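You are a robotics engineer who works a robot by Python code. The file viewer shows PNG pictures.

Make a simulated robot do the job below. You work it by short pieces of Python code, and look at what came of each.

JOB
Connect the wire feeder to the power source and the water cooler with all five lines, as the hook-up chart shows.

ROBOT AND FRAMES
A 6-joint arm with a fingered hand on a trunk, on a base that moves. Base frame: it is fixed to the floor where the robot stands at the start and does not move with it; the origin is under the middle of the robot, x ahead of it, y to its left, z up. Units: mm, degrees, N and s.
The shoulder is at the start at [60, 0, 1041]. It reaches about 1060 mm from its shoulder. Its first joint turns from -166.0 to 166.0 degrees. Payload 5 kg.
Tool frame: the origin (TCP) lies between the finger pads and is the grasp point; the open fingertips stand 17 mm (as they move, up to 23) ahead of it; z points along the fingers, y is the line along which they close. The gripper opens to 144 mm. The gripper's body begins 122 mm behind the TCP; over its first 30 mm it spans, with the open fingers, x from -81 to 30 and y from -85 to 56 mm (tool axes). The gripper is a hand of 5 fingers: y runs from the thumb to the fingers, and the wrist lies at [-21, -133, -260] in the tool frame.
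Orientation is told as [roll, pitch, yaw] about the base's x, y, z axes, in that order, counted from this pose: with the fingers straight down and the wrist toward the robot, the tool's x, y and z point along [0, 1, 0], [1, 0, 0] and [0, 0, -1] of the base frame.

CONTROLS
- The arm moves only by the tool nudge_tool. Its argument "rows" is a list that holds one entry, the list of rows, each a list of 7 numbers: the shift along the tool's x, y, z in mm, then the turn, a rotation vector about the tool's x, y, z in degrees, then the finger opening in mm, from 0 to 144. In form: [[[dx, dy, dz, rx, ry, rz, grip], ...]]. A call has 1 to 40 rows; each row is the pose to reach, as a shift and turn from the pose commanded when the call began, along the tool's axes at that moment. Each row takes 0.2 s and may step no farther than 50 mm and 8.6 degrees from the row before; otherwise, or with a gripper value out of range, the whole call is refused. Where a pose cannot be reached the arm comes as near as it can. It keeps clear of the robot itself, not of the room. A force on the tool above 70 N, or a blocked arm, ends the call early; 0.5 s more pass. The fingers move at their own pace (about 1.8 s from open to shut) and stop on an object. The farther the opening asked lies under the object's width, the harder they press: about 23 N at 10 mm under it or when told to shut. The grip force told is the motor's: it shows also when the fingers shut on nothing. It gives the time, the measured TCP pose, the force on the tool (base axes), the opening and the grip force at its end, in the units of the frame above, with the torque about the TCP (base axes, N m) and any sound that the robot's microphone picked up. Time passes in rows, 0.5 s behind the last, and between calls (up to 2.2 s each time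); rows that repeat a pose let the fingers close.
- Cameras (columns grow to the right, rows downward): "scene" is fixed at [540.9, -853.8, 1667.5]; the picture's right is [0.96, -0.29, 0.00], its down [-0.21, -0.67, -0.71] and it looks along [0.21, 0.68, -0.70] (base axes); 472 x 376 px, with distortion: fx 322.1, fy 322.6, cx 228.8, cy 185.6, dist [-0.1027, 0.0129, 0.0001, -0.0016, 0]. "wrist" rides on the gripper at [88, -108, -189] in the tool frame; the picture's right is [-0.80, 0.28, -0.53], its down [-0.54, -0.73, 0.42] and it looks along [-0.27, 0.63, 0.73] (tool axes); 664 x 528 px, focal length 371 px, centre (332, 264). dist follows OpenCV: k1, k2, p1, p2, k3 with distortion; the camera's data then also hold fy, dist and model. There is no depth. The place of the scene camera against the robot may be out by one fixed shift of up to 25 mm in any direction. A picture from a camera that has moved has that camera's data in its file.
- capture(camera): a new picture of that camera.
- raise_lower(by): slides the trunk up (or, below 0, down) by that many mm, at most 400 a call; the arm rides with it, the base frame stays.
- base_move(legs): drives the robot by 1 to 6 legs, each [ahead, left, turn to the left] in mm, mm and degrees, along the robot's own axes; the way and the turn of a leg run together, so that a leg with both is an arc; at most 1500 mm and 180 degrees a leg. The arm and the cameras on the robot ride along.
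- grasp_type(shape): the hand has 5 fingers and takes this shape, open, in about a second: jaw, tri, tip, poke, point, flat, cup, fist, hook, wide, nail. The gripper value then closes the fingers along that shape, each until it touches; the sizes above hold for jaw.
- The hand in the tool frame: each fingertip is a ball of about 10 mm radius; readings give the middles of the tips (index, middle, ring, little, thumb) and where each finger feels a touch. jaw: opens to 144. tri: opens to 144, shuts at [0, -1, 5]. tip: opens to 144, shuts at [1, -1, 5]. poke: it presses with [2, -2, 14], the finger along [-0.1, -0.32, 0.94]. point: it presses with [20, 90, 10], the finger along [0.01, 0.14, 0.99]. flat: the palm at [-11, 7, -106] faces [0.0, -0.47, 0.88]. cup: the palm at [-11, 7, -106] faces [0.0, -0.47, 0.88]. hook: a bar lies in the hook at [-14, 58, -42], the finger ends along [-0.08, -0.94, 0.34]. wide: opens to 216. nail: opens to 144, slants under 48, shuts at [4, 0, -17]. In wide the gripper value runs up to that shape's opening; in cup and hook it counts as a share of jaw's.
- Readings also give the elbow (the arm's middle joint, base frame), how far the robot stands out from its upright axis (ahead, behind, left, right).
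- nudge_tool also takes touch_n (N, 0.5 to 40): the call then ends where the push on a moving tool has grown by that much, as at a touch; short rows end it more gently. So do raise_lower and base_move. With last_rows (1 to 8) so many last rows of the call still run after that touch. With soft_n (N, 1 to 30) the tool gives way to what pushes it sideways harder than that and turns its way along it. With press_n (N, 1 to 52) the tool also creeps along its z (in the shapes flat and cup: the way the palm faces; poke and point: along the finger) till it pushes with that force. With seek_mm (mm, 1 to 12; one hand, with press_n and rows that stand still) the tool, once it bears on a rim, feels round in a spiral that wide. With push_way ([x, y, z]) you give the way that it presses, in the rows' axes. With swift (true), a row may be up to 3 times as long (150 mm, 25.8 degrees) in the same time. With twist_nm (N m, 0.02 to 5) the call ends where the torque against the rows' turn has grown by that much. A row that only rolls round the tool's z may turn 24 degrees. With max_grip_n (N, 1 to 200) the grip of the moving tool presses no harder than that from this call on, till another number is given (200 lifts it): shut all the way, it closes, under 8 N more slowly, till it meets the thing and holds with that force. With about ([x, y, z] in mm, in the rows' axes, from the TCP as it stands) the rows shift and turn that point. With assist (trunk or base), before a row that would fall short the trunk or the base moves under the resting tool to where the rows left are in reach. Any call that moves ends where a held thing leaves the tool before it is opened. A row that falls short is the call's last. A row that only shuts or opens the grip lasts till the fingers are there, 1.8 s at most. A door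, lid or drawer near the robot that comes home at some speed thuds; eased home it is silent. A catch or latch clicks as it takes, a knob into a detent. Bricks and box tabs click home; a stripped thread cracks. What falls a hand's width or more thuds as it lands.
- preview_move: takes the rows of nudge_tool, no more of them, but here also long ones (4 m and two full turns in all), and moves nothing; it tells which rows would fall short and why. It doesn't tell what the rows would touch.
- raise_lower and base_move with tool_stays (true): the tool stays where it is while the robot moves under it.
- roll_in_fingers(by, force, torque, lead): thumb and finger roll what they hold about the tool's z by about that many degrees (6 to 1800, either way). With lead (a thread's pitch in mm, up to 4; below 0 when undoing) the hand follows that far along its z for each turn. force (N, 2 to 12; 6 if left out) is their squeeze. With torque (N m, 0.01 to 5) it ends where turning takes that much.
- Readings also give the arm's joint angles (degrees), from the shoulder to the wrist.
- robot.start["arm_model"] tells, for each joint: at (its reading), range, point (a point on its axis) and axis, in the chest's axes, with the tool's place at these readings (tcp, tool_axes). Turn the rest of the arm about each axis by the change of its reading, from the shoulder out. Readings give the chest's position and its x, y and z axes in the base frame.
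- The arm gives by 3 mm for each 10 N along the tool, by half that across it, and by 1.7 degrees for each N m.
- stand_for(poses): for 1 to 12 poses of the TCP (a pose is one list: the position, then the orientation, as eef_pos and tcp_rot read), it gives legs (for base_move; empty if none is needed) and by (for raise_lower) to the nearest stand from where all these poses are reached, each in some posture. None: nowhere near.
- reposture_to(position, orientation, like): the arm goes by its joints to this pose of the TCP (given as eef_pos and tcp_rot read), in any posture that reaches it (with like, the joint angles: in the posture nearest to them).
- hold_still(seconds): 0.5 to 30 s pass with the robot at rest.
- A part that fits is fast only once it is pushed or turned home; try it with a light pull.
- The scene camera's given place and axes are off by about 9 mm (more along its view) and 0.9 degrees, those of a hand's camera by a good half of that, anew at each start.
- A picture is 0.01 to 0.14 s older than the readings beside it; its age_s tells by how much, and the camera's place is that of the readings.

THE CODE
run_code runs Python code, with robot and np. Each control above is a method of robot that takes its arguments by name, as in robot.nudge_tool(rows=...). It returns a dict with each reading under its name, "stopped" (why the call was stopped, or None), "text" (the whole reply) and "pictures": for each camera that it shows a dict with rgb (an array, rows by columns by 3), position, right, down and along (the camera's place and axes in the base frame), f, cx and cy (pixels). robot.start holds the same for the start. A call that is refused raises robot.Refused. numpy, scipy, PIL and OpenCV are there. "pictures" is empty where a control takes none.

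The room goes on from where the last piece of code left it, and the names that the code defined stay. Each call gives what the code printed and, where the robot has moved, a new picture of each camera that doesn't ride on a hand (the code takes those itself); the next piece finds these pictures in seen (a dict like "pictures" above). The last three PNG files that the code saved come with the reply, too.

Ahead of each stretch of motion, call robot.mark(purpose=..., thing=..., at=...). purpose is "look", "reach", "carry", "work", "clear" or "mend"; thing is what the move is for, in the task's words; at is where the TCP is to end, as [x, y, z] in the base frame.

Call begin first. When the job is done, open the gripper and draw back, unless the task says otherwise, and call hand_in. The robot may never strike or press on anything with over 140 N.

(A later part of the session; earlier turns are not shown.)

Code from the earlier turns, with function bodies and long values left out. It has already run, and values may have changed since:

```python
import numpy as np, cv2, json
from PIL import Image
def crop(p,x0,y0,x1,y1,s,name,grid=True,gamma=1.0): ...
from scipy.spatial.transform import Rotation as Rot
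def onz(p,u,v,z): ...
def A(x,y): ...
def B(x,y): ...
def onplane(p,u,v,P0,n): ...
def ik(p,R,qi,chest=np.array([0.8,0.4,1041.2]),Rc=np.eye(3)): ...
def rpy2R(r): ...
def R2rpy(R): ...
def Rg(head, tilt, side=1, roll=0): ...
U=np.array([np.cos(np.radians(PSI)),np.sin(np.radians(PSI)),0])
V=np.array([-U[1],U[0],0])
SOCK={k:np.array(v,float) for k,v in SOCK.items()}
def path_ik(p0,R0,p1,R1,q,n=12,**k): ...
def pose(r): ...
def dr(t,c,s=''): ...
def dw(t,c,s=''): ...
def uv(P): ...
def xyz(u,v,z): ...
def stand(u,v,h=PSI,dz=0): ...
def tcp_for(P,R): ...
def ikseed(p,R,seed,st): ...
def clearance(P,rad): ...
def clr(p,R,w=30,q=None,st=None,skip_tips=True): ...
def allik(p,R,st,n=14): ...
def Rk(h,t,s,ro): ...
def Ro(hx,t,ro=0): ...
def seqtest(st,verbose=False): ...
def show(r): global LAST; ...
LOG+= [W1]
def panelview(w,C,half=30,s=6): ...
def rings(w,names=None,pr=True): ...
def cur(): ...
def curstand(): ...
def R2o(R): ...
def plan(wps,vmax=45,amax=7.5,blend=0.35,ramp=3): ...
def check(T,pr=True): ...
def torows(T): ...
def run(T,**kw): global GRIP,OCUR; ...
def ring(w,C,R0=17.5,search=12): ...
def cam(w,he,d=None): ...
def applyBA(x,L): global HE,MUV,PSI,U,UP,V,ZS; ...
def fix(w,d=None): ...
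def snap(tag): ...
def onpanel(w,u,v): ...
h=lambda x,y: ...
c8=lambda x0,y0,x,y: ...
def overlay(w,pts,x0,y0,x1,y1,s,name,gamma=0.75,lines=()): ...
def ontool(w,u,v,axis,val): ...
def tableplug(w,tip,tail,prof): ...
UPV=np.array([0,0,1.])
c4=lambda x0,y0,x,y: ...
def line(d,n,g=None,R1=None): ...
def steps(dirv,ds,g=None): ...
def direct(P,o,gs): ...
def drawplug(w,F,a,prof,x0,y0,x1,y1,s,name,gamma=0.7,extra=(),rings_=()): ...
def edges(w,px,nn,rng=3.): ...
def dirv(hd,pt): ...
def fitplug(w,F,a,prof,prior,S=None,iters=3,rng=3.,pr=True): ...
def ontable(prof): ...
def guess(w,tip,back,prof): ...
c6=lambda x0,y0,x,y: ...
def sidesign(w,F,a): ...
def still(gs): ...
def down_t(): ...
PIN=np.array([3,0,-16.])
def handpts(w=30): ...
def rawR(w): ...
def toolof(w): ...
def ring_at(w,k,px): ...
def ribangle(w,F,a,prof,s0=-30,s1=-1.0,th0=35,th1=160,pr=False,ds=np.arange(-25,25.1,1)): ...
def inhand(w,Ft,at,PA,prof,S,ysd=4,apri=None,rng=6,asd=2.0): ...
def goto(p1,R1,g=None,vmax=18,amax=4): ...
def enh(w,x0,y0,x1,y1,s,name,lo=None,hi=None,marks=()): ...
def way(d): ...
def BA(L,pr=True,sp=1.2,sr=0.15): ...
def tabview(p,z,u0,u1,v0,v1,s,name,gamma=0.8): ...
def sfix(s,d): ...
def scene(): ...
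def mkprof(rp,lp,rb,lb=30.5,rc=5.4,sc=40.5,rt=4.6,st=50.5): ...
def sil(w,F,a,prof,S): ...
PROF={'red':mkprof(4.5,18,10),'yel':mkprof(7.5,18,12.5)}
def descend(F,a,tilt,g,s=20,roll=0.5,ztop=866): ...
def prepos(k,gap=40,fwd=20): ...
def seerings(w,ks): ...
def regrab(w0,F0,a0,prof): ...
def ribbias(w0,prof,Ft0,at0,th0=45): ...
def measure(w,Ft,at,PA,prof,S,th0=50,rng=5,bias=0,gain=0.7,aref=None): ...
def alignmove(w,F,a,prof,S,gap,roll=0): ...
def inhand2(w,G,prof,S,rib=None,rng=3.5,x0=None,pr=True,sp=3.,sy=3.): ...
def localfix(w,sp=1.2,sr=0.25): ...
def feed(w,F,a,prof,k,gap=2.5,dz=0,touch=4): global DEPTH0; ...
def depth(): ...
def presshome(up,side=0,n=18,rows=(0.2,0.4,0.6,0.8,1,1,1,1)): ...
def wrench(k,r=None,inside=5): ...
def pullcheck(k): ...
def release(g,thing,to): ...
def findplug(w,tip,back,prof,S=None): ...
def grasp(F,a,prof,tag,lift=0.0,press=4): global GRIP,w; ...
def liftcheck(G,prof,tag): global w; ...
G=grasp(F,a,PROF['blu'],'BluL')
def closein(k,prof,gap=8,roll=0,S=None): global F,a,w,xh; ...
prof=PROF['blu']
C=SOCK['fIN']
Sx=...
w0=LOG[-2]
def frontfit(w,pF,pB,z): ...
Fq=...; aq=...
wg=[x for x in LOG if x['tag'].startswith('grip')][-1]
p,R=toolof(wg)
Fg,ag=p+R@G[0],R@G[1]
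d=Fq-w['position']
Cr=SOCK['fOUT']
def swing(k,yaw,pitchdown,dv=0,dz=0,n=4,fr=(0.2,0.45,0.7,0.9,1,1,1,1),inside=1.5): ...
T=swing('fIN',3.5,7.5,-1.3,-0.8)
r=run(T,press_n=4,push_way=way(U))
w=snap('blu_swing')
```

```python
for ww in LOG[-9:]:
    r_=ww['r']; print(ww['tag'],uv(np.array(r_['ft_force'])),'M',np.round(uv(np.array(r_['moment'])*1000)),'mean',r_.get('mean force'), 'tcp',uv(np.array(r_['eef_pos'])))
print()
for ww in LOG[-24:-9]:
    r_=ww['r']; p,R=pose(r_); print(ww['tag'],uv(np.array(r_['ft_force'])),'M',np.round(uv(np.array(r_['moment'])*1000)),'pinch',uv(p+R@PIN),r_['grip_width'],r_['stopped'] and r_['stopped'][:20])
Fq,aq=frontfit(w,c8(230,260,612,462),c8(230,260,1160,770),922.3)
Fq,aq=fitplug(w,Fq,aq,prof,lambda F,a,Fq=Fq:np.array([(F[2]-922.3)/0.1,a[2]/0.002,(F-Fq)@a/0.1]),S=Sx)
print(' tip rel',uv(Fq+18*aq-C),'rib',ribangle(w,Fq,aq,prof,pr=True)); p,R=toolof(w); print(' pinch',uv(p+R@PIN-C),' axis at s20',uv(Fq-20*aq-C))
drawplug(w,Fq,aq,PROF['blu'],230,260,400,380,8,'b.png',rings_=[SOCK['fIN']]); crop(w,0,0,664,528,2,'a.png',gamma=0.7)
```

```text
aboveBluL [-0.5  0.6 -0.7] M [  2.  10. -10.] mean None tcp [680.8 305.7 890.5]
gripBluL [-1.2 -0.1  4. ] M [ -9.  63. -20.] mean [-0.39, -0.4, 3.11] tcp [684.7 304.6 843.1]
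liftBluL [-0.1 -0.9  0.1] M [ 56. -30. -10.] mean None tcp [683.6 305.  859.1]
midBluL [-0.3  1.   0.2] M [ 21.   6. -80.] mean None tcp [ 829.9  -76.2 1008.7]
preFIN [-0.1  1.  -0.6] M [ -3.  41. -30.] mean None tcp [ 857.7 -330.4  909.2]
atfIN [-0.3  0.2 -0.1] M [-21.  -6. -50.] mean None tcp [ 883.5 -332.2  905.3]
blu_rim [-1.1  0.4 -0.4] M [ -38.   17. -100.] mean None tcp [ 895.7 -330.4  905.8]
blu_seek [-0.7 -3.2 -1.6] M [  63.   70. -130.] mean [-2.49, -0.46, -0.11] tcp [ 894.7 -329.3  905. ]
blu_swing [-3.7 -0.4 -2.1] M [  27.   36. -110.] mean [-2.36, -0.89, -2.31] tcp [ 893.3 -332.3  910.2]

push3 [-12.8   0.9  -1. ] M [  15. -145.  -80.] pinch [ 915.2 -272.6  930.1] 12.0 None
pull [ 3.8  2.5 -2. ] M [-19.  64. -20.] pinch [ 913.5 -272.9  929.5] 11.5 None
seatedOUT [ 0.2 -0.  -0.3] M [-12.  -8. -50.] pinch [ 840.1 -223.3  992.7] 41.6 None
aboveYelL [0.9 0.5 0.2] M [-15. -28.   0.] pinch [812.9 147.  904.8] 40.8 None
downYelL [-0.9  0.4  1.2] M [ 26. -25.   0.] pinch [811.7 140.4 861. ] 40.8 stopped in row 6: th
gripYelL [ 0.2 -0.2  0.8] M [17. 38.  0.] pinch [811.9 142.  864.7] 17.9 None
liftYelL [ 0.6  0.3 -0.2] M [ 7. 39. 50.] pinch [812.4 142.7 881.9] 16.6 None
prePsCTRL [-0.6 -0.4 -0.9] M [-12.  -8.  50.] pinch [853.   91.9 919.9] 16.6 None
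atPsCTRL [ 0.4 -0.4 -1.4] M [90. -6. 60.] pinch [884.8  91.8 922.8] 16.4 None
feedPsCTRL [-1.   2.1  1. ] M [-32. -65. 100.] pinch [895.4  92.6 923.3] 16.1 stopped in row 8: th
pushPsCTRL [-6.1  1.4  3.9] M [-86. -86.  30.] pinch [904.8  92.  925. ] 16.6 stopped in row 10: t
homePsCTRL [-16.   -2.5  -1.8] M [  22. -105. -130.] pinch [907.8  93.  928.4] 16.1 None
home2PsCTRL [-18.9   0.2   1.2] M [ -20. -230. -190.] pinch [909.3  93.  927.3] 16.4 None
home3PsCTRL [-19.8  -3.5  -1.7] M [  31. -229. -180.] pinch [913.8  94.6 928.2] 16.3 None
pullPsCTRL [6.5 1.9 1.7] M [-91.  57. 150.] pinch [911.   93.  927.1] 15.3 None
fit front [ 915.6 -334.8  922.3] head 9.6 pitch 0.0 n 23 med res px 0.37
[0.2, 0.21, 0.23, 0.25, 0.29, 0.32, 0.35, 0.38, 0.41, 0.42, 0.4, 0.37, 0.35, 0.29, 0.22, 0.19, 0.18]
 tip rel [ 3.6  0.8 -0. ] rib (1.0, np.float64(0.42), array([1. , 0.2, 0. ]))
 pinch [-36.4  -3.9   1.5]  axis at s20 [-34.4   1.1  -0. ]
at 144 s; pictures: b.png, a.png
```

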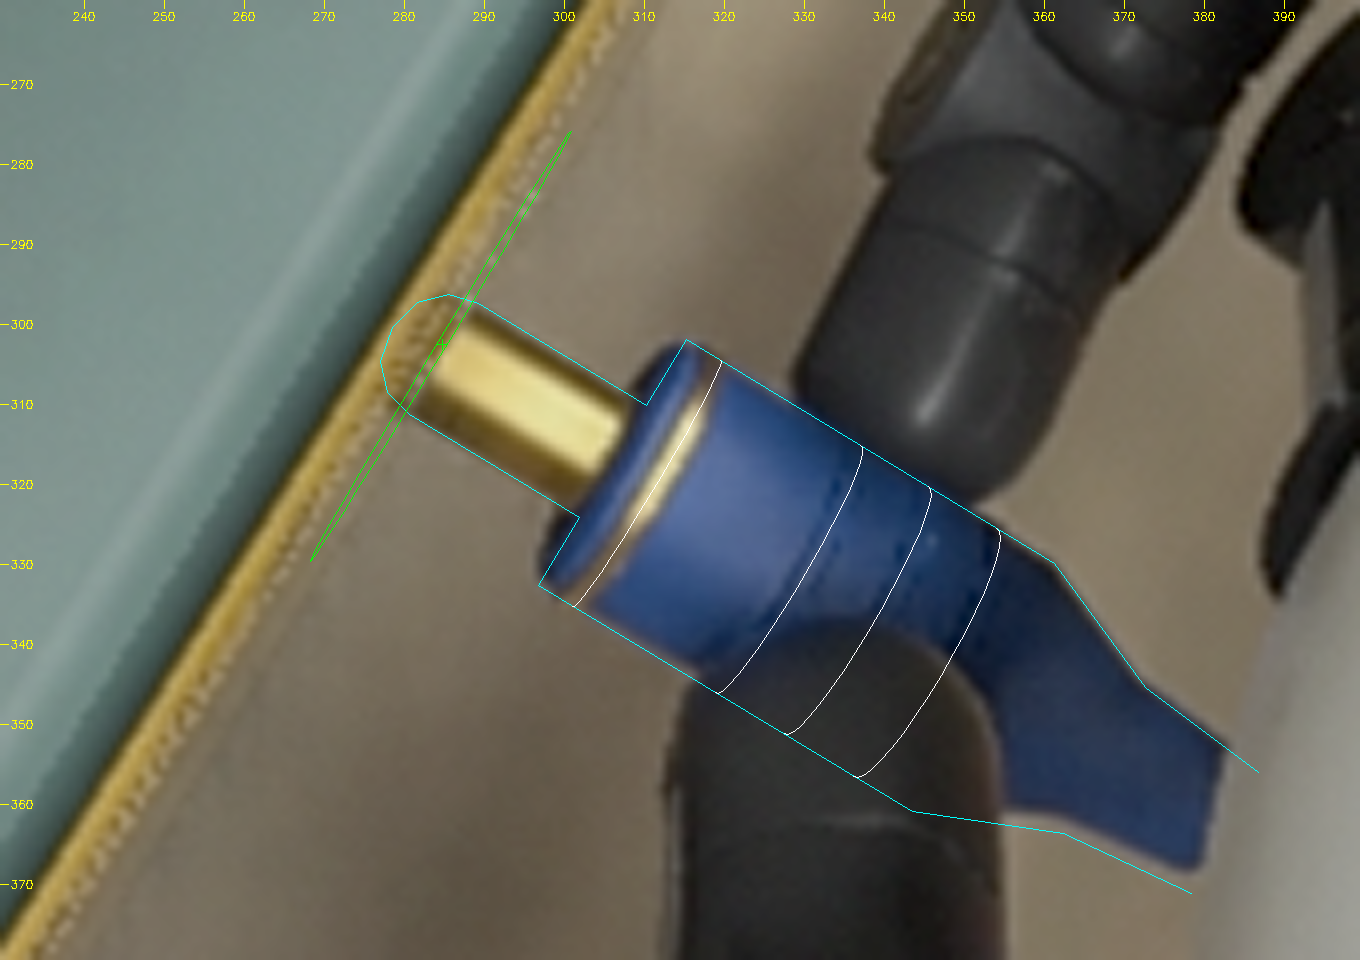

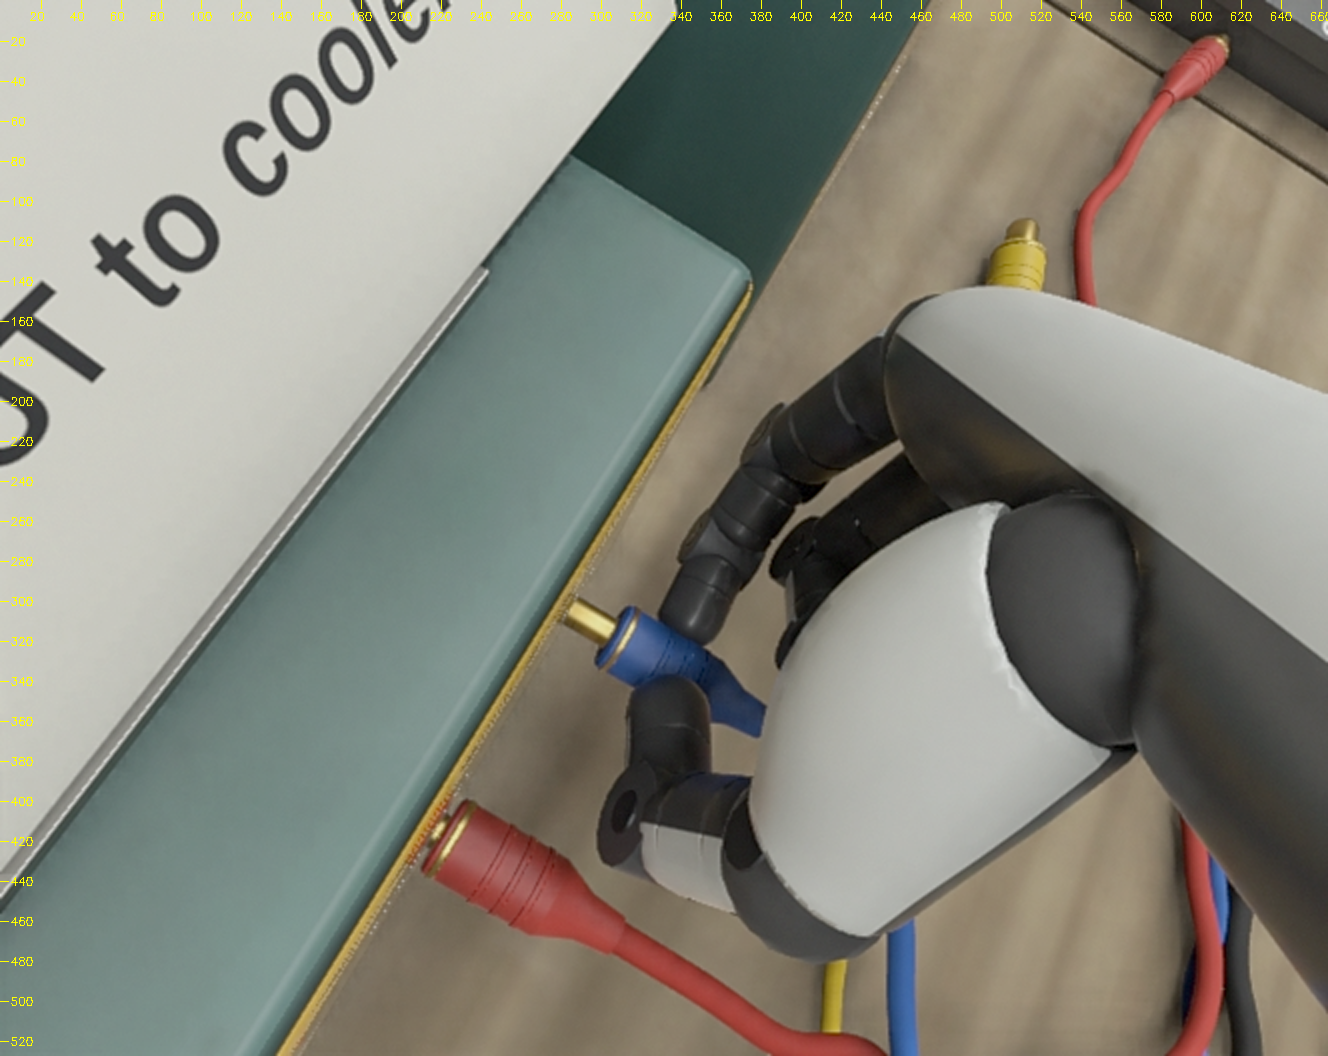

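```python
r=presshome(-1.3,-0.2,n=7,rows=(0.5,1,1,1,1,1,1)); print(r['fingertips'][0],r['fingertips'][4],r.get('mean force')); wrench('fIN')
w=snap('blu_in1'); crop(w,230,260,400,380,8,'a.png',gamma=0.6)
```

```text
{'stopped': None, 'eef_pos': [936.5, -171.6, 908.7], 'tcp_rot': [15.0, 21.2, -73.2], 'ft_force': [-6.6, -0.4, -0.5], 'moment': [-0.01, -0.05, -0.12], 'grip_width': 10.3, 'grasp_force': 22.5, 'joint angles': [3.1, 19.6, 0.0, 75.0, -35.2, 81.1, 56.8]}
   extra {'mean force': [-6.13, -0.99, -0.63], 'touch': [[6.8, 6.8, -12.5], None, None, None, [1.7, -11.3, -11.7]], "joints allow a turn about the tool's z of": [40.0, -170.0]}
moved [-1.2 -0.2 -1.5] force uvz [-6.6  0.8 -0.5] depth 0.9 heard None
[6.9, 13.8, -16.2] [4.6, -18.3, -18.4] [-6.13, -0.99, -0.63]
F uvz [-6.6  0.8 -0.5] M about hole uvz (N mm) [ -10.   21. -131.]
at 146 s; pictures: scene, a.png
```

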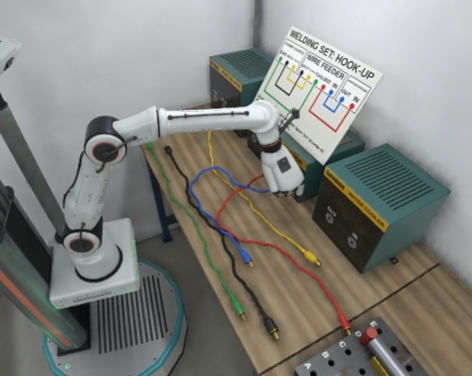

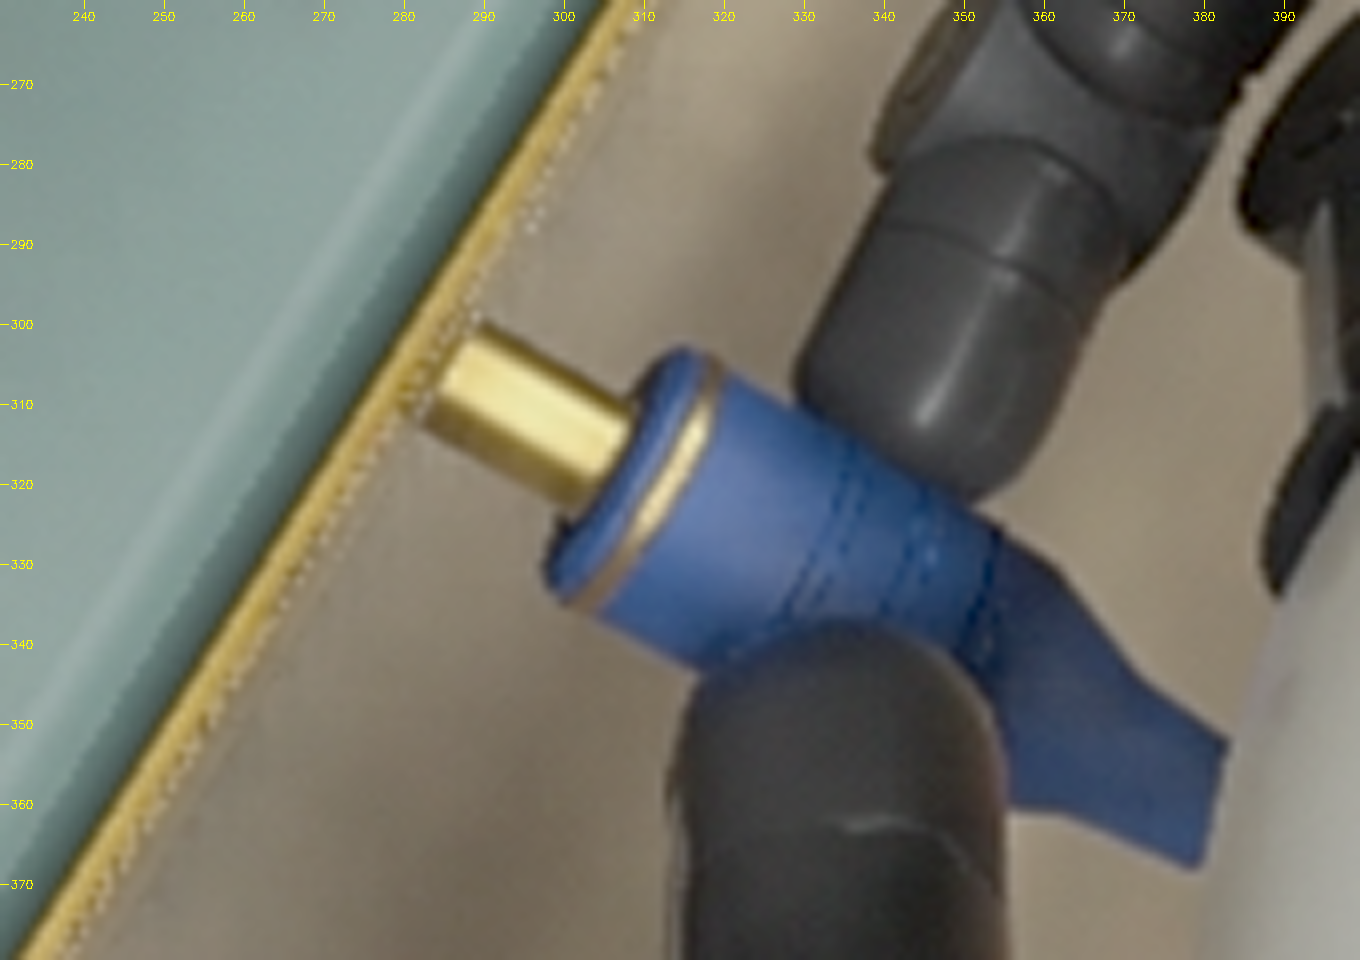

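```python
for i,ww in enumerate(LOG[:-24]):
    r_=ww['r']; p,R=pose(r_); print(i,ww['tag'],uv(np.array(r_['ft_force'])),'M',np.round(uv(np.array(r_['moment'])*1000)),'pinch',uv(p+R@PIN),r_['grip_width'],r_['stopped'] and r_['stopped'][:20],r_.get('the tool went since the first touch'),r_['time_s'])
wp=[x for x in LOG if x['tag']=='preFIN'][0]
ims=[]
for k in ('fIN','fOUT','fGAS'):
    try:
        ims.append(panelview(wp,SOCK[k]))
    except Exception as e: print(e)
```

```text
0 tip [0.4 0.4 0.1] M [-13. -18. -30.] pinch [ 486.4 -232.3 1245.5] 140.2 None None 0.9
1 base [0.8 0.6 0.8] M [  8. -12. -20.] pinch [ 676.1 -399.6 1246. ] 140.2 None None 3.0
2 trunk [-0.1  0.3 -0.2] M [-11.  53.   0.] pinch [ 675.9 -401.3 1066.7] 140.2 None None 5.7
3 preRedL [0.6 0.2 0.7] M [ 35.  24. -10.] pinch [822.6 240.2 982.4] 44.5 None None 9.9
4 aboveRedL [0.9 0.3 0.7] M [-16.  23.   0.] pinch [844.  279.1 924.9] 109.8 None None 12.2
5 lowRedL [-0.3  1.4  0.6] M [-30.   5. -20.] pinch [843.6 279.5 886.2] 109.8 None None 15.3
6 sweep [-0.1 -0.5  0.5] M [-27. -36.  20.] pinch [844.9 280.8 883.4] 43.3 None None 18.4
7 gripRedL [-0.4  1.1  6. ] M [63.  9. 20.] pinch [849.  279.4 885.7] 21.1 None None 20.8
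8 liftRedL [-2.1 -0.5  1.9] M [-20.   3. -20.] pinch [833.9 269.1 908.3] 0.2 stopped in row 4: th None 22.0
9 sweep2 [-0.2 -0.3 -0.1] M [ 18. -13. -10.] pinch [817.1 256.  885.6] 45.1 None None 24.9
10 align [-0.3  0.2 -0.2] M [ -7. -39. -30.] pinch [818.6 270.3 888.1] 28.5 None None 27.3
11 down [-1.7  0.9  1.6] M [ 26. -25. -20.] pinch [818.5 271.4 886.5] 27.5 stopped in row 5: th None 28.7
12 grip2 [-0.3  1.2  2.3] M [ -8.  12. -10.] pinch [818.6 269.1 883.3] 15.7 None None 31.9
13 lift2 [-0.8 -0.2  0.9] M [ 15.  28. -10.] pinch [818.6 268.9 917.2] 5.7 stopped in row 6: th None 33.6
14 nail [-0.3  0.7  0.1] M [  5. -31.  20.] pinch [818.3 269.  917.1] 132.4 None None 34.5
15 nail31 [-0.4  0.8 -0.2] M [-25. -26.   0.] pinch [818.  275.1 910.9] 44.8 None None 36.6
16 naildown [0.5 0.4 1.8] M [ 23. -45. -20.] pinch [816.8 278.4 861.4] 31.2 stopped in row 11: t None 41.1
17 grip3 [ 0.8 -0.2  3.3] M [  3. -41. -10.] pinch [816.5 278.4 860.6] 14.6 None None 43.6
18 lift3 [-0.1  0.1 -0.7] M [-12.  -8. -30.] pinch [815.4 278.5 869.1] 14.2 None None 44.7
19 lift4 [ 0.3 -0.4 -0.2] M [  3.  20. -20.] pinch [815.8 277.8 895.5] 13.6 None None 46.3
20 preOUT [-0.7  0.5  0.1] M [ -5. -30. -50.] pinch [ 859.6 -273.3  921. ] 12.7 None None 51.8
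21 atOUT [ 0.4  0.1 -0.6] M [  5.  30. -50.] pinch [ 887.5 -272.9  921.1] 12.0 None None 56.2
22 inOUT [-0.4  0.6  0.6] M [-19. -47. -40.] pinch [ 894.5 -272.8  923.6] 12.6 stopped in row 6: th None 59.0
23 seekOUT [-2.2 -0.1 -1. ] M [ 13.  18. -50.] pinch [ 900.5 -273.1  925.5] 12.2 stopped in row 1: it [6.2, 2.2, 1.7] 62.9
24 pushOUT [-7.6  1.2  1.9] M [ 17. -74. -50.] pinch [ 909.3 -272.2  929.6] 11.2 stopped in row 9: th None 65.5
25 recentre [-4.2  2.6  8.4] M [-28. -46. -40.] pinch [ 911.1 -270.4  927.6] 13.2 None None 66.1
26 push2 [-19.7   3.9   7.8] M [  47. -252. -130.] pinch [ 911.6 -271.4  927.5] 13.6 None None 67.4
27 relieve [-8.7  0.9  0.5] M [ -11. -120. -100.] pinch [ 912.6 -271.9  927.8] 13.0 None None 68.2
28 push3 [-12.8   0.9  -1. ] M [  15. -145.  -80.] pinch [ 915.2 -272.6  930.1] 12.0 None None 69.8
at 146 s; pictures: none, as the robot has not moved
```

```python
byt={x['tag']:x for x in LOG}
rows_=[]
for tg,ks in (('preFIN',('fIN','fGAS','fCTRL')),('preOUT',('fIN','fOUT','fGAS')),('midBluL',('fIN','cOUT','cIN'))):
    rows_.append(np.concatenate([panelview(byt[tg],SOCK[k],half=24,s=8) for k in ks],1))
im=np.concatenate(rows_,0); Image.fromarray(((im/255.)**0.7*255).astype(np.uint8)).save('a.png')
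Fq,aq=frontfit(w,c8(230,260,618,468),c8(230,260,1160,770),922.3)
Fq,aq=fitplug(w,Fq,aq,prof,lambda F,a,Fq=Fq:np.array([(F[2]-922.3)/0.1,a[2]/0.002,(F-Fq)@a/0.1]),S=Sx)
print(' tip rel',uv(Fq+18*aq-C),'rib',ribangle(w,Fq,aq,prof,pr=True),ribangle(w,Fq,aq,prof,th0=50)[:2]); p,R=toolof(w); print(' pinch',uv(p+R@PIN-C),' axis at s20',uv(Fq-20*aq-C))
drawplug(w,Fq,aq,PROF['blu'],270,280,380,370,12,'b.png',rings_=[SOCK['fIN']])
```

```text
fit front [ 914.9 -334.2  922.3] head 10.4 pitch 0.0 n 23 med res px 0.34
[0.18, 0.2, 0.22, 0.26, 0.3, 0.33, 0.35, 0.39, 0.42, 0.44, 0.44, 0.42, 0.4, 0.33, 0.25, 0.2, 0.17]
 tip rel [ 2.8  1.7 -0. ] rib (3.0, np.float64(0.44), array([1. , 0.2, 0.1])) (5.0, np.float64(0.49))
 pinch [-36.5  -3.5   2.2]  axis at s20 [-35.2   1.4  -0. ]
at 146 s; pictures: a.png, b.png
```

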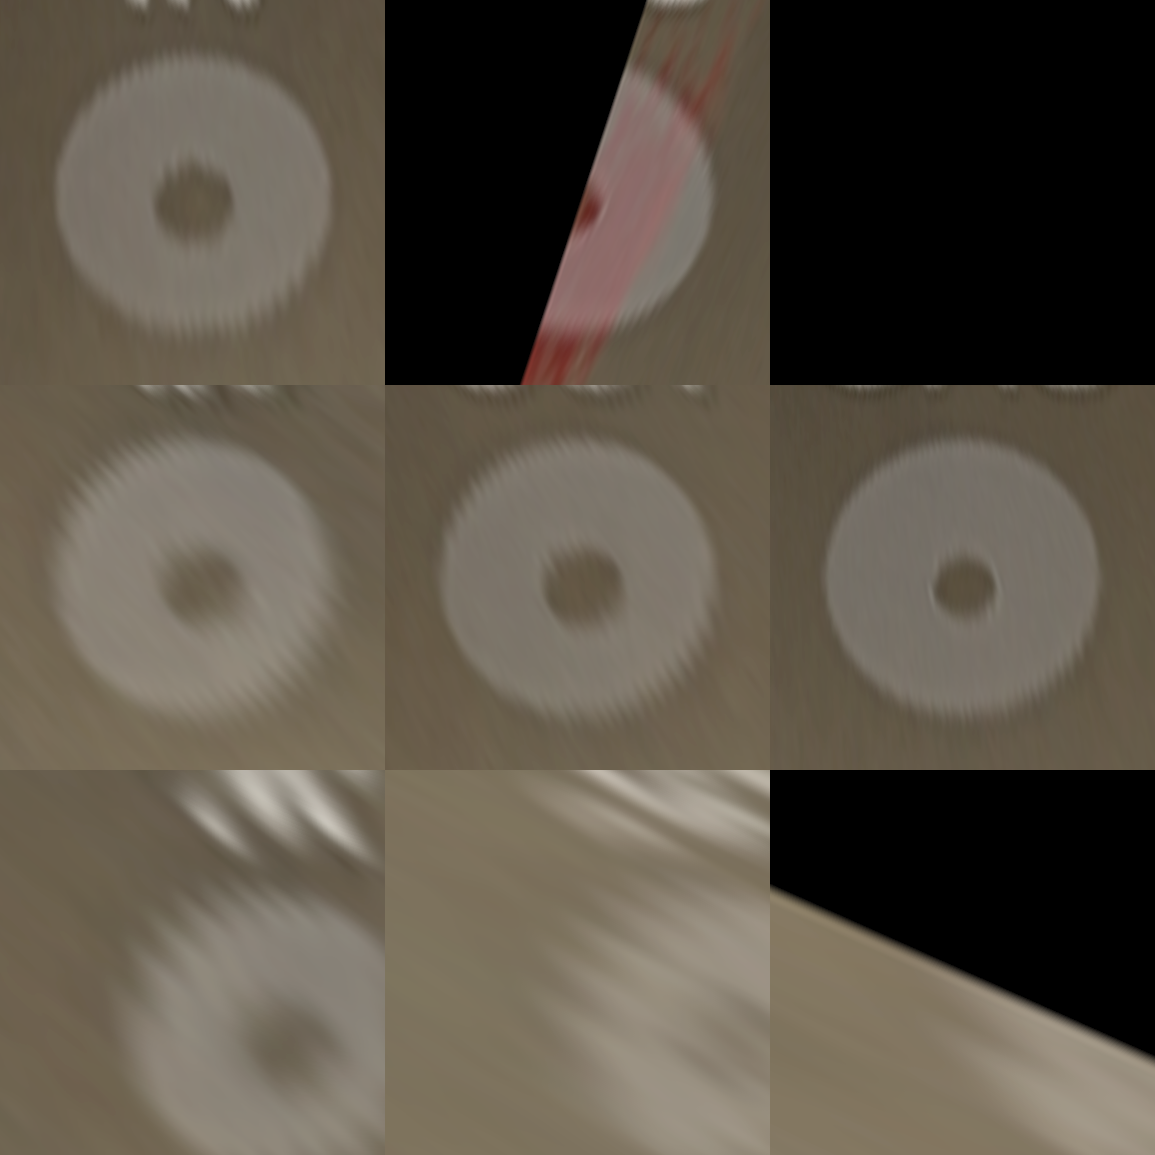

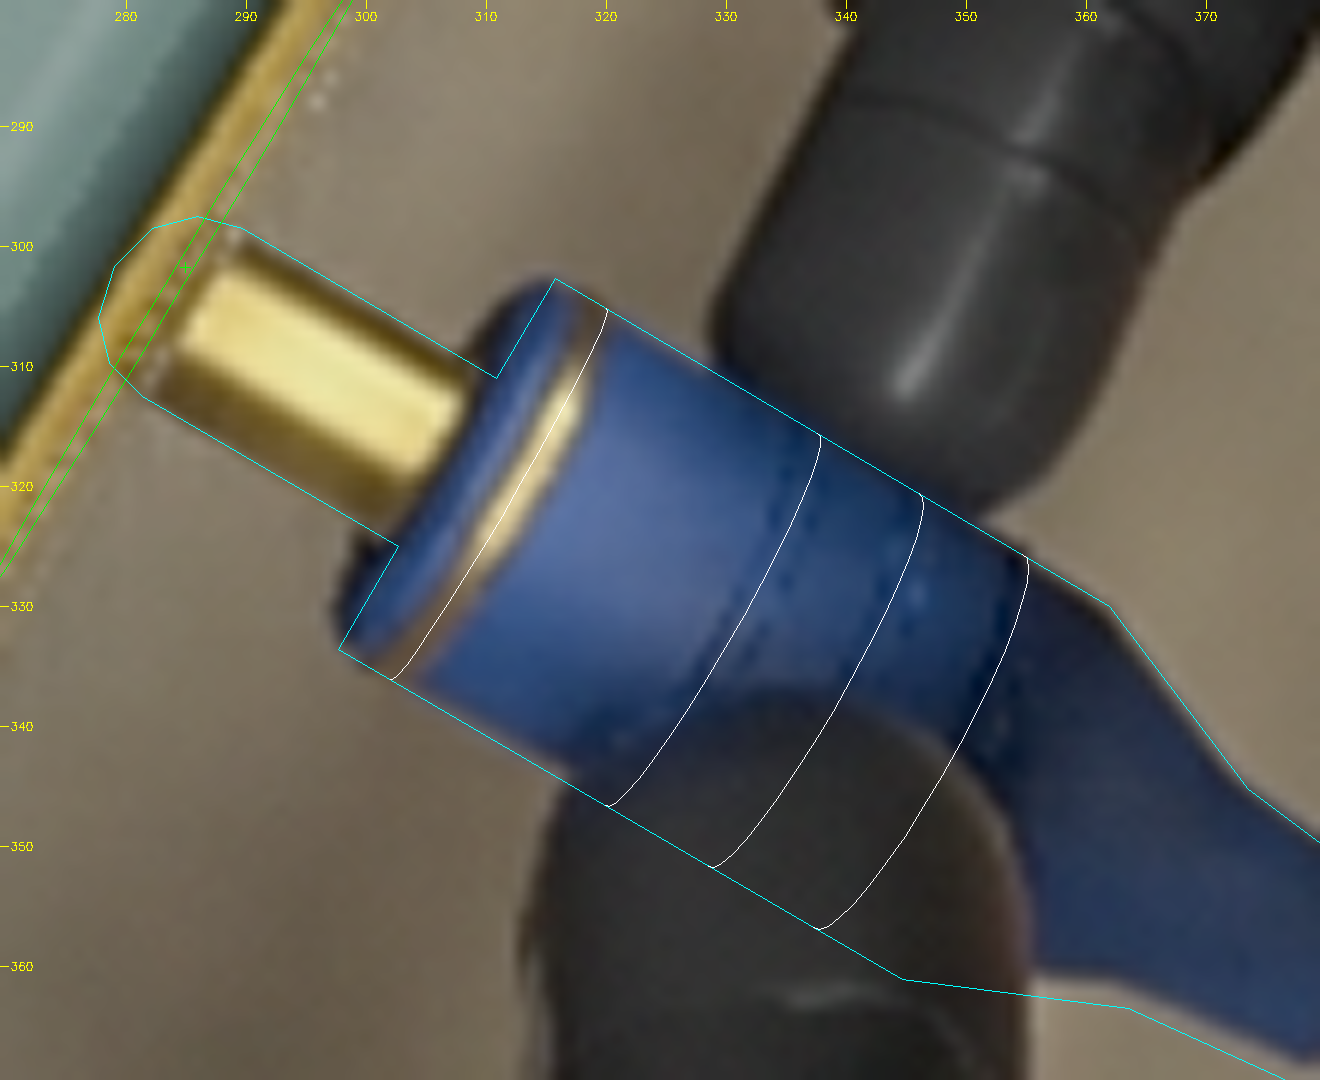

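```python
def pinfit(w,k,F0,a0,prof,S=None):
    z=ZS; Fq,aq=fitplug(w,F0,a0,prof,lambda F,a:np.array([(F[2]-z)/0.1,a[2]/0.002,(F-F0)@a/0.1]),S=S or Sx); return Fq,aq
# red plug as a ruler
Fr,ar=fitplug(w,SOCK['fOUT']-U*1.5,U,prof,lambda F,a:np.array([(F[2]-ZS)/0.1,a[2]/0.002,((F-SOCK['fOUT'])@U+1.5)/0.1]),S=[(s,g) for s in (-3,-6,-9,-12,-15,-18,-21,-24,-27) for g in (1,-1)])
print('blue-red v at panel',((Fq+14*aq)-Fr)@V)
r=presshome(-2.0,0,n=3,rows=(0.3,0.6,1,1,1,1,1,1)); print(r['fingertips'][0],r['fingertips'][4],uv(np.array(r.get('mean force')))); wrench('fIN')
w=snap('blu_in2'); crop(w,230,260,400,380,8,'a.png',gamma=0.6)
```

```text
fit front [ 928.6 -268.8  922.3] head 9.6 pitch 0.0 n 18 med res px 0.31
blue-red v at panel -65.35397546805856
{'stopped': None, 'eef_pos': [938.2, -172.6, 907.9], 'tcp_rot': [15.0, 21.1, -73.0], 'ft_force': [-3.1, -0.5, 1.6], 'moment': [0.0, -0.06, -0.08], 'grip_width': 10.5, 'grasp_force': 23.3, 'joint angles': [3.0, 19.3, 0.0, 75.5, -35.1, 80.7, 57.0]}
   extra {'mean force': [-3.45, -0.91, 1.15], 'touch': [[7.6, 6.9, -13.1], None, None, None, [2.9, -10.4, -11.9]], "joints allow a turn about the tool's z of": [40.0, -170.0]}
moved [ 1.5 -1.3 -0.8] force uvz [-3.1  0.   1.6] depth 2.4 heard None
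[6.9, 13.8, -16.2] [4.6, -18.3, -18.4] [-3.6 -0.3  1.1]
F uvz [-3.1  0.   1.6] M about hole uvz (N mm) [ -7.  52. -76.]
at 148 s; pictures: scene, a.png
```

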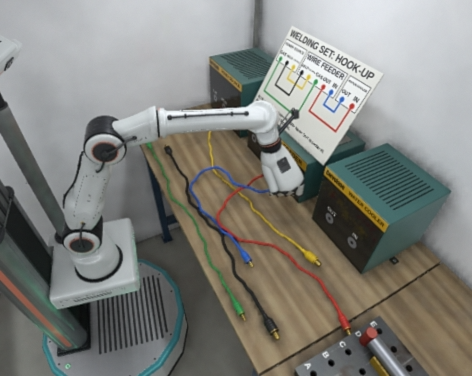

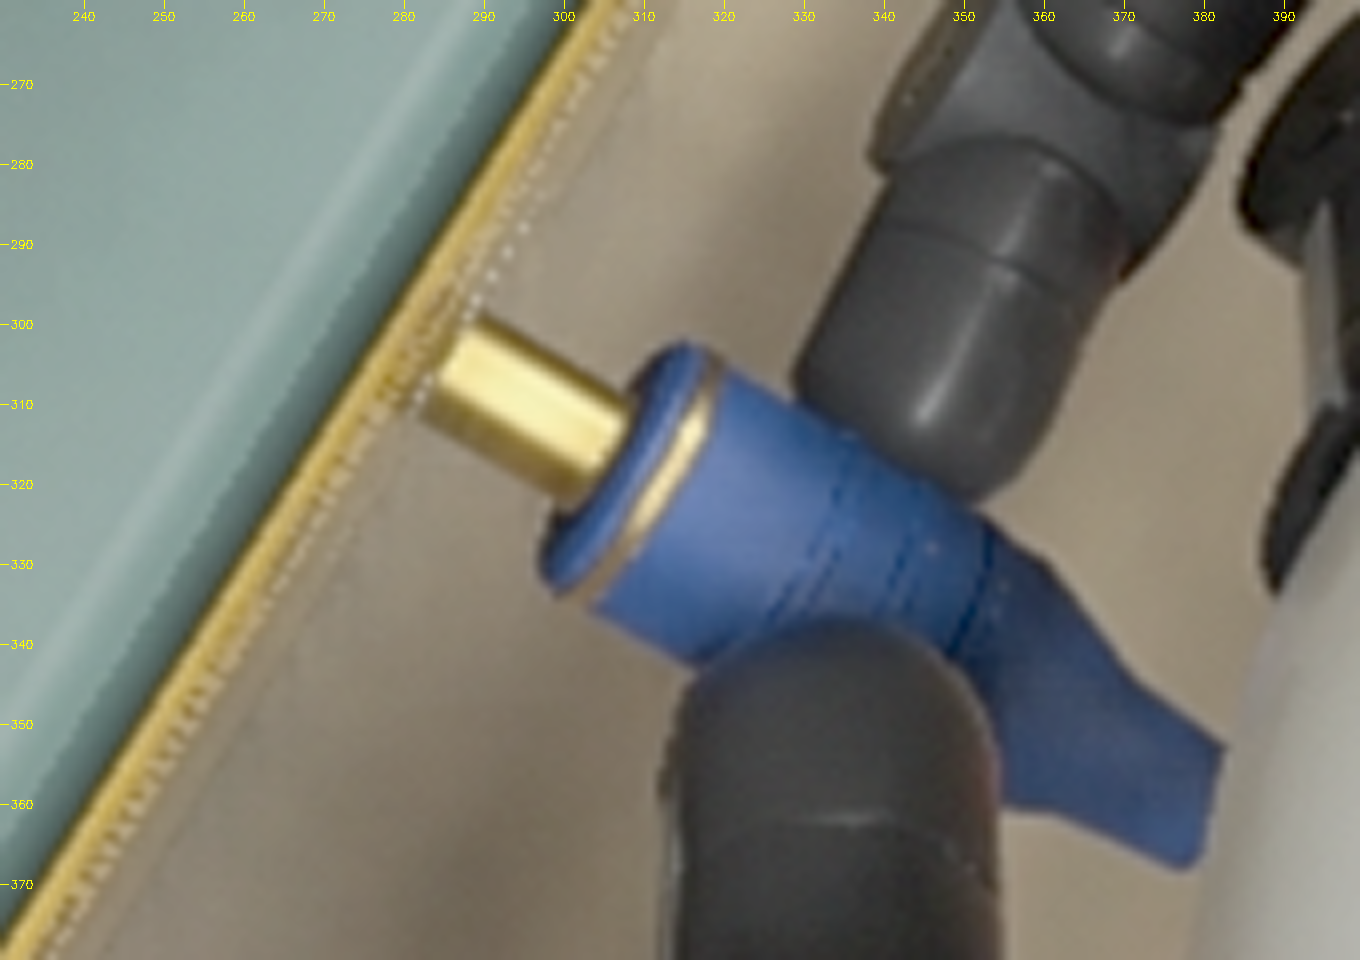

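```python
r=presshome(2.2,0.3,n=11,rows=(0.4,0.8,1,1,1,1,1)); print(r['fingertips'][0],r['fingertips'][4],uv(np.array(r.get('mean force')))); wrench('fIN')
w=snap('blu_in3'); crop(w,230,260,400,380,8,'a.png',gamma=0.6)
```

```text
{'stopped': None, 'eef_pos': [939.4, -171.1, 910.1], 'tcp_rot': [15.0, 21.3, -73.3], 'ft_force': [-9.3, -2.0, -1.3], 'moment': [0.03, -0.05, -0.16], 'grip_width': 10.5, 'grasp_force': 23.0, 'joint angles': [3.0, 19.9, 0.0, 74.5, -35.4, 81.5, 56.8]}
   extra {'mean force': [-8.2, -2.54, -1.38], 'touch': [[8.0, 7.0, -12.1], None, None, None, [1.9, -10.6, -13.2]], "joints allow a turn about the tool's z of": [40.0, -170.0]}
moved [1.4 1.3 2.2] force uvz [-9.5 -0.3 -1.3] depth 3.8 heard None
[6.2, 14.3, -15.8] [4.6, -18.3, -18.4] [-8.5 -1.1 -1.4]
F uvz [-9.5 -0.3 -1.3] M about hole uvz (N mm) [  12.   10. -116.]
at 149 s; pictures: scene, a.png
```

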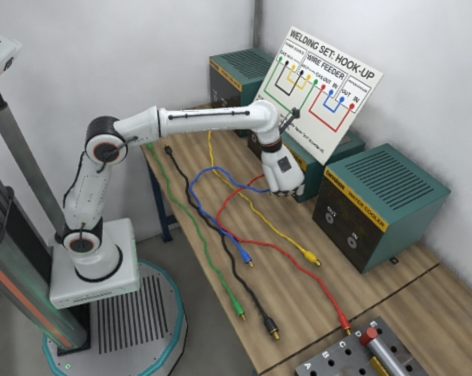

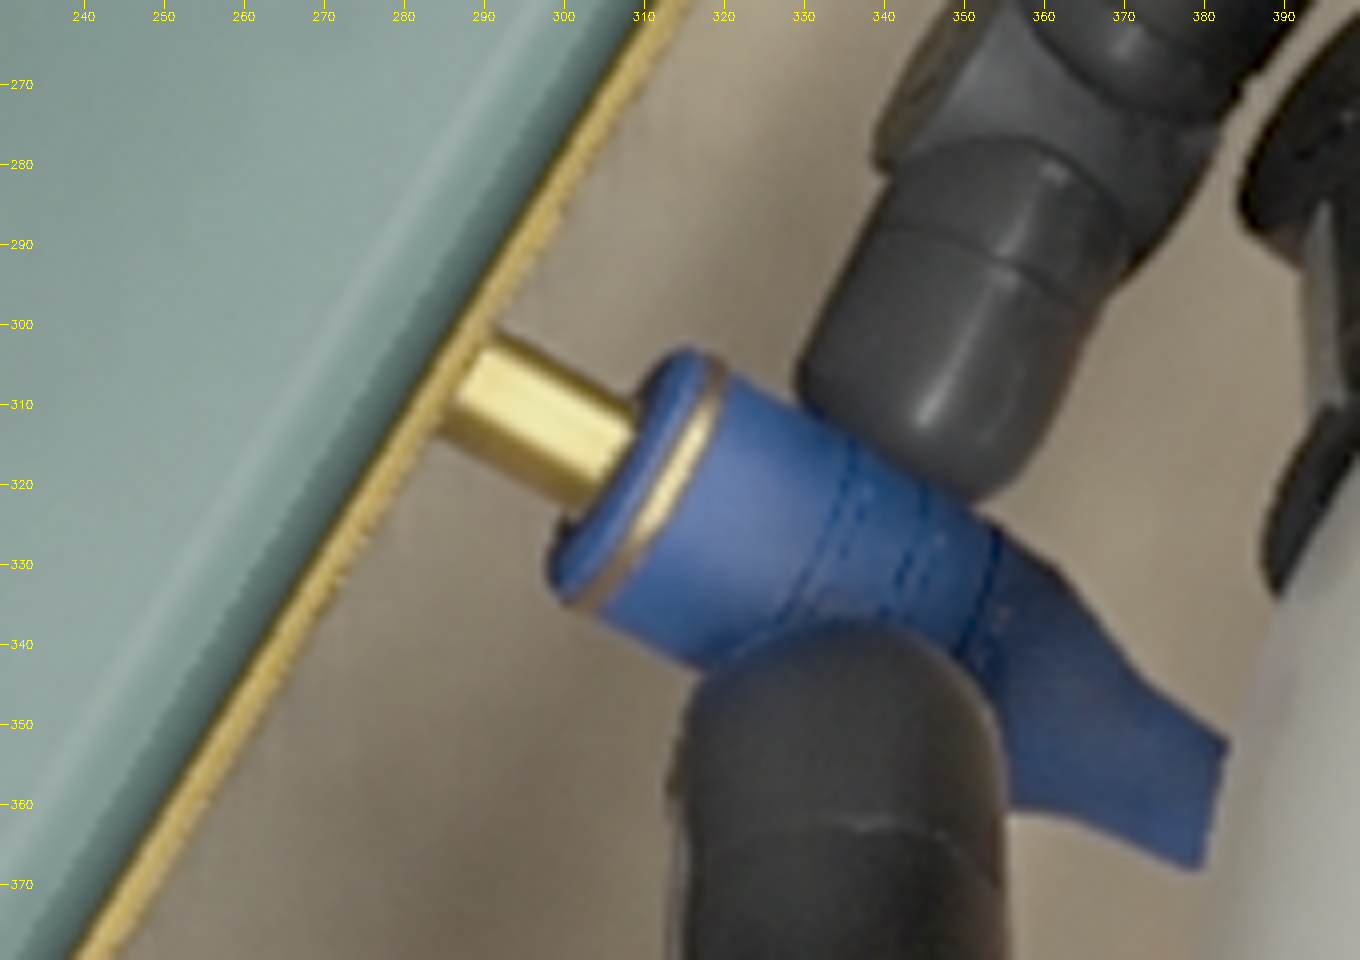

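```python
ims=[]
for tg in ('inOUT','seekOUT','feedPsCTRL','pushPsCTRL','blu_rim','blu_in3'):
    ww=byt.get(tg) or [x for x in LOG if x['tag']==tg][0]
    crop(ww,255,270,365,360,6,'t.png',gamma=0.6); im=np.array(Image.open('t.png')); cv2.putText(im,tg,(20,520),cv2.FONT_HERSHEY_SIMPLEX,0.8,(255,255,255),2); ims.append(im)
Image.fromarray(np.concatenate([np.concatenate(ims[i:i+2],1) for i in (0,2,4)],0)).save('a.png')
print(byt['seekOUT']['r']['text']); print(byt['pushPsCTRL']['r']['stopped'])
for tg in ('inOUT','seekOUT','pushOUT','feedPsCTRL','pushPsCTRL','atfIN','blu_rim','blu_seek','blu_swing','blu_in1','blu_in2','blu_in3'):
    ww=[x for x in LOG if x['tag']==tg][0]; p,R=toolof(ww); r_=ww['r']; print(tg,'pic pinch',uv(p+R@PIN),r_['touch'][0],r_['touch'][4],r_['fingertips'][0],r_['fingertips'][4])
```

```text
time_s: 62.9
eef_pos: [935.9, -111.1, 909.3]
tcp_rot: [16.5, 0.5, -76.7]
ft_force: [-2.1, -0.5, -1.0]
mean force: [-1.98, 0.32, -0.11]
moment: [0.01, 0.02, -0.05]
grip_width: 12.2
grasp_force: 23.0
shape: nail
fingertips: [[4.4, 15.2, -16.6], [-11.4, -2.6, -82.5], [-36.1, -5.7, -93.2], [-52.6, -8.0, -99.9], [2.7, -19.2, -17.7]]
touch: [[3.9, 7.4, -14.4], -, -, -, [3.0, -11.7, -16.4]]
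joint angles: [-13.5, 16.6, 0.0, 83.6, -63.1, 81.6, 83.5]
elbow: [412.1, -98.7, 1186.9]
joints allow a turn about the tool's z of: [60.0, -60.0]
the tool went since the first touch: [6.2, 2.2, 1.7]
trunk travel left (down, up): [-270.0, 320.0]
robot x, y, heading: [217.8, -133.1, -0.1]
stands out: [736.0, 319.0, 319.0, 319.0]
chest position: [217.6, -129.8, 861.4]
chest axes: [[1.0, -0.003, -0.0011], [0.003, 1.0, -0.0006], [0.0011, 0.0006, 1.0]]
stopped in row 1: it sank and bears again, or is held from two sides; the commanded pose is now the measured one
stopped in row 10: the force on the tool changed by as much as was asked; the commanded pose now lies on the row's line, as far along as the tool got
inOUT pic pinch [ 893.7 -273.6  923.5] [3.9, 8.5, -15.5] [3.1, -10.9, -16.5] [4.4, 15.2, -16.6] [4.3, -19.2, -17.8]
seekOUT pic pinch [ 898.8 -272.9  925.8] [3.9, 7.4, -14.4] [3.0, -11.7, -16.4] [4.4, 15.2, -16.6] [2.7, -19.2, -17.7]
pushOUT pic pinch [ 910.3 -271.2  928.2] [3.2, 8.3, -13.2] [-0.4, -11.3, -15.2] [4.4, 15.2, -16.6] [0.5, -18.8, -18.0]
feedPsCTRL pic pinch [895.8  93.3 923.4] [2.9, 11.3, -14.8] [3.4, -12.8, -17.1] [4.5, 17.6, -16.5] [2.9, -20.7, -18.4]
pushPsCTRL pic pinch [903.7  93.  924.6] [2.7, 10.9, -14.6] [1.0, -12.7, -17.2] [4.5, 17.6, -16.5] [-0.5, -19.9, -18.3]
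atfIN pic pinch [ 882.  -339.   921.5] [4.1, 8.1, -15.0] [3.5, -10.8, -17.0] [4.1, 14.7, -15.7] [4.0, -18.9, -18.0]
blu_rim pic pinch [ 893.1 -338.   919.7] [4.2, 7.7, -15.2] [3.5, -10.5, -16.6] [4.1, 14.7, -15.7] [2.5, -19.8, -17.6]
blu_seek pic pinch [ 892.  -335.6  920.8] [8.4, 7.5, -12.5] [3.4, -10.8, -11.6] [5.7, 14.0, -16.0] [4.6, -18.3, -18.4]
blu_swing pic pinch [ 893.7 -339.7  923.9] [8.2, 6.8, -11.8] [1.9, -10.8, -11.4] [6.9, 13.8, -16.2] [4.6, -18.3, -18.4]
blu_in1 pic pinch [ 893.5 -339.2  924.5] [6.8, 6.8, -12.5] [1.7, -11.3, -11.7] [6.9, 13.8, -16.2] [4.6, -18.3, -18.4]
blu_in2 pic pinch [ 892.4 -338.5  922.8] [7.6, 6.9, -13.1] [2.9, -10.4, -11.9] [6.9, 13.8, -16.2] [4.6, -18.3, -18.4]
blu_in3 pic pinch [ 894.7 -339.   924. ] [8.0, 7.0, -12.1] [1.9, -10.6, -13.2] [6.2, 14.3, -15.8] [4.6, -18.3, -18.4]
at 149 s; pictures: t.png, a.png
```

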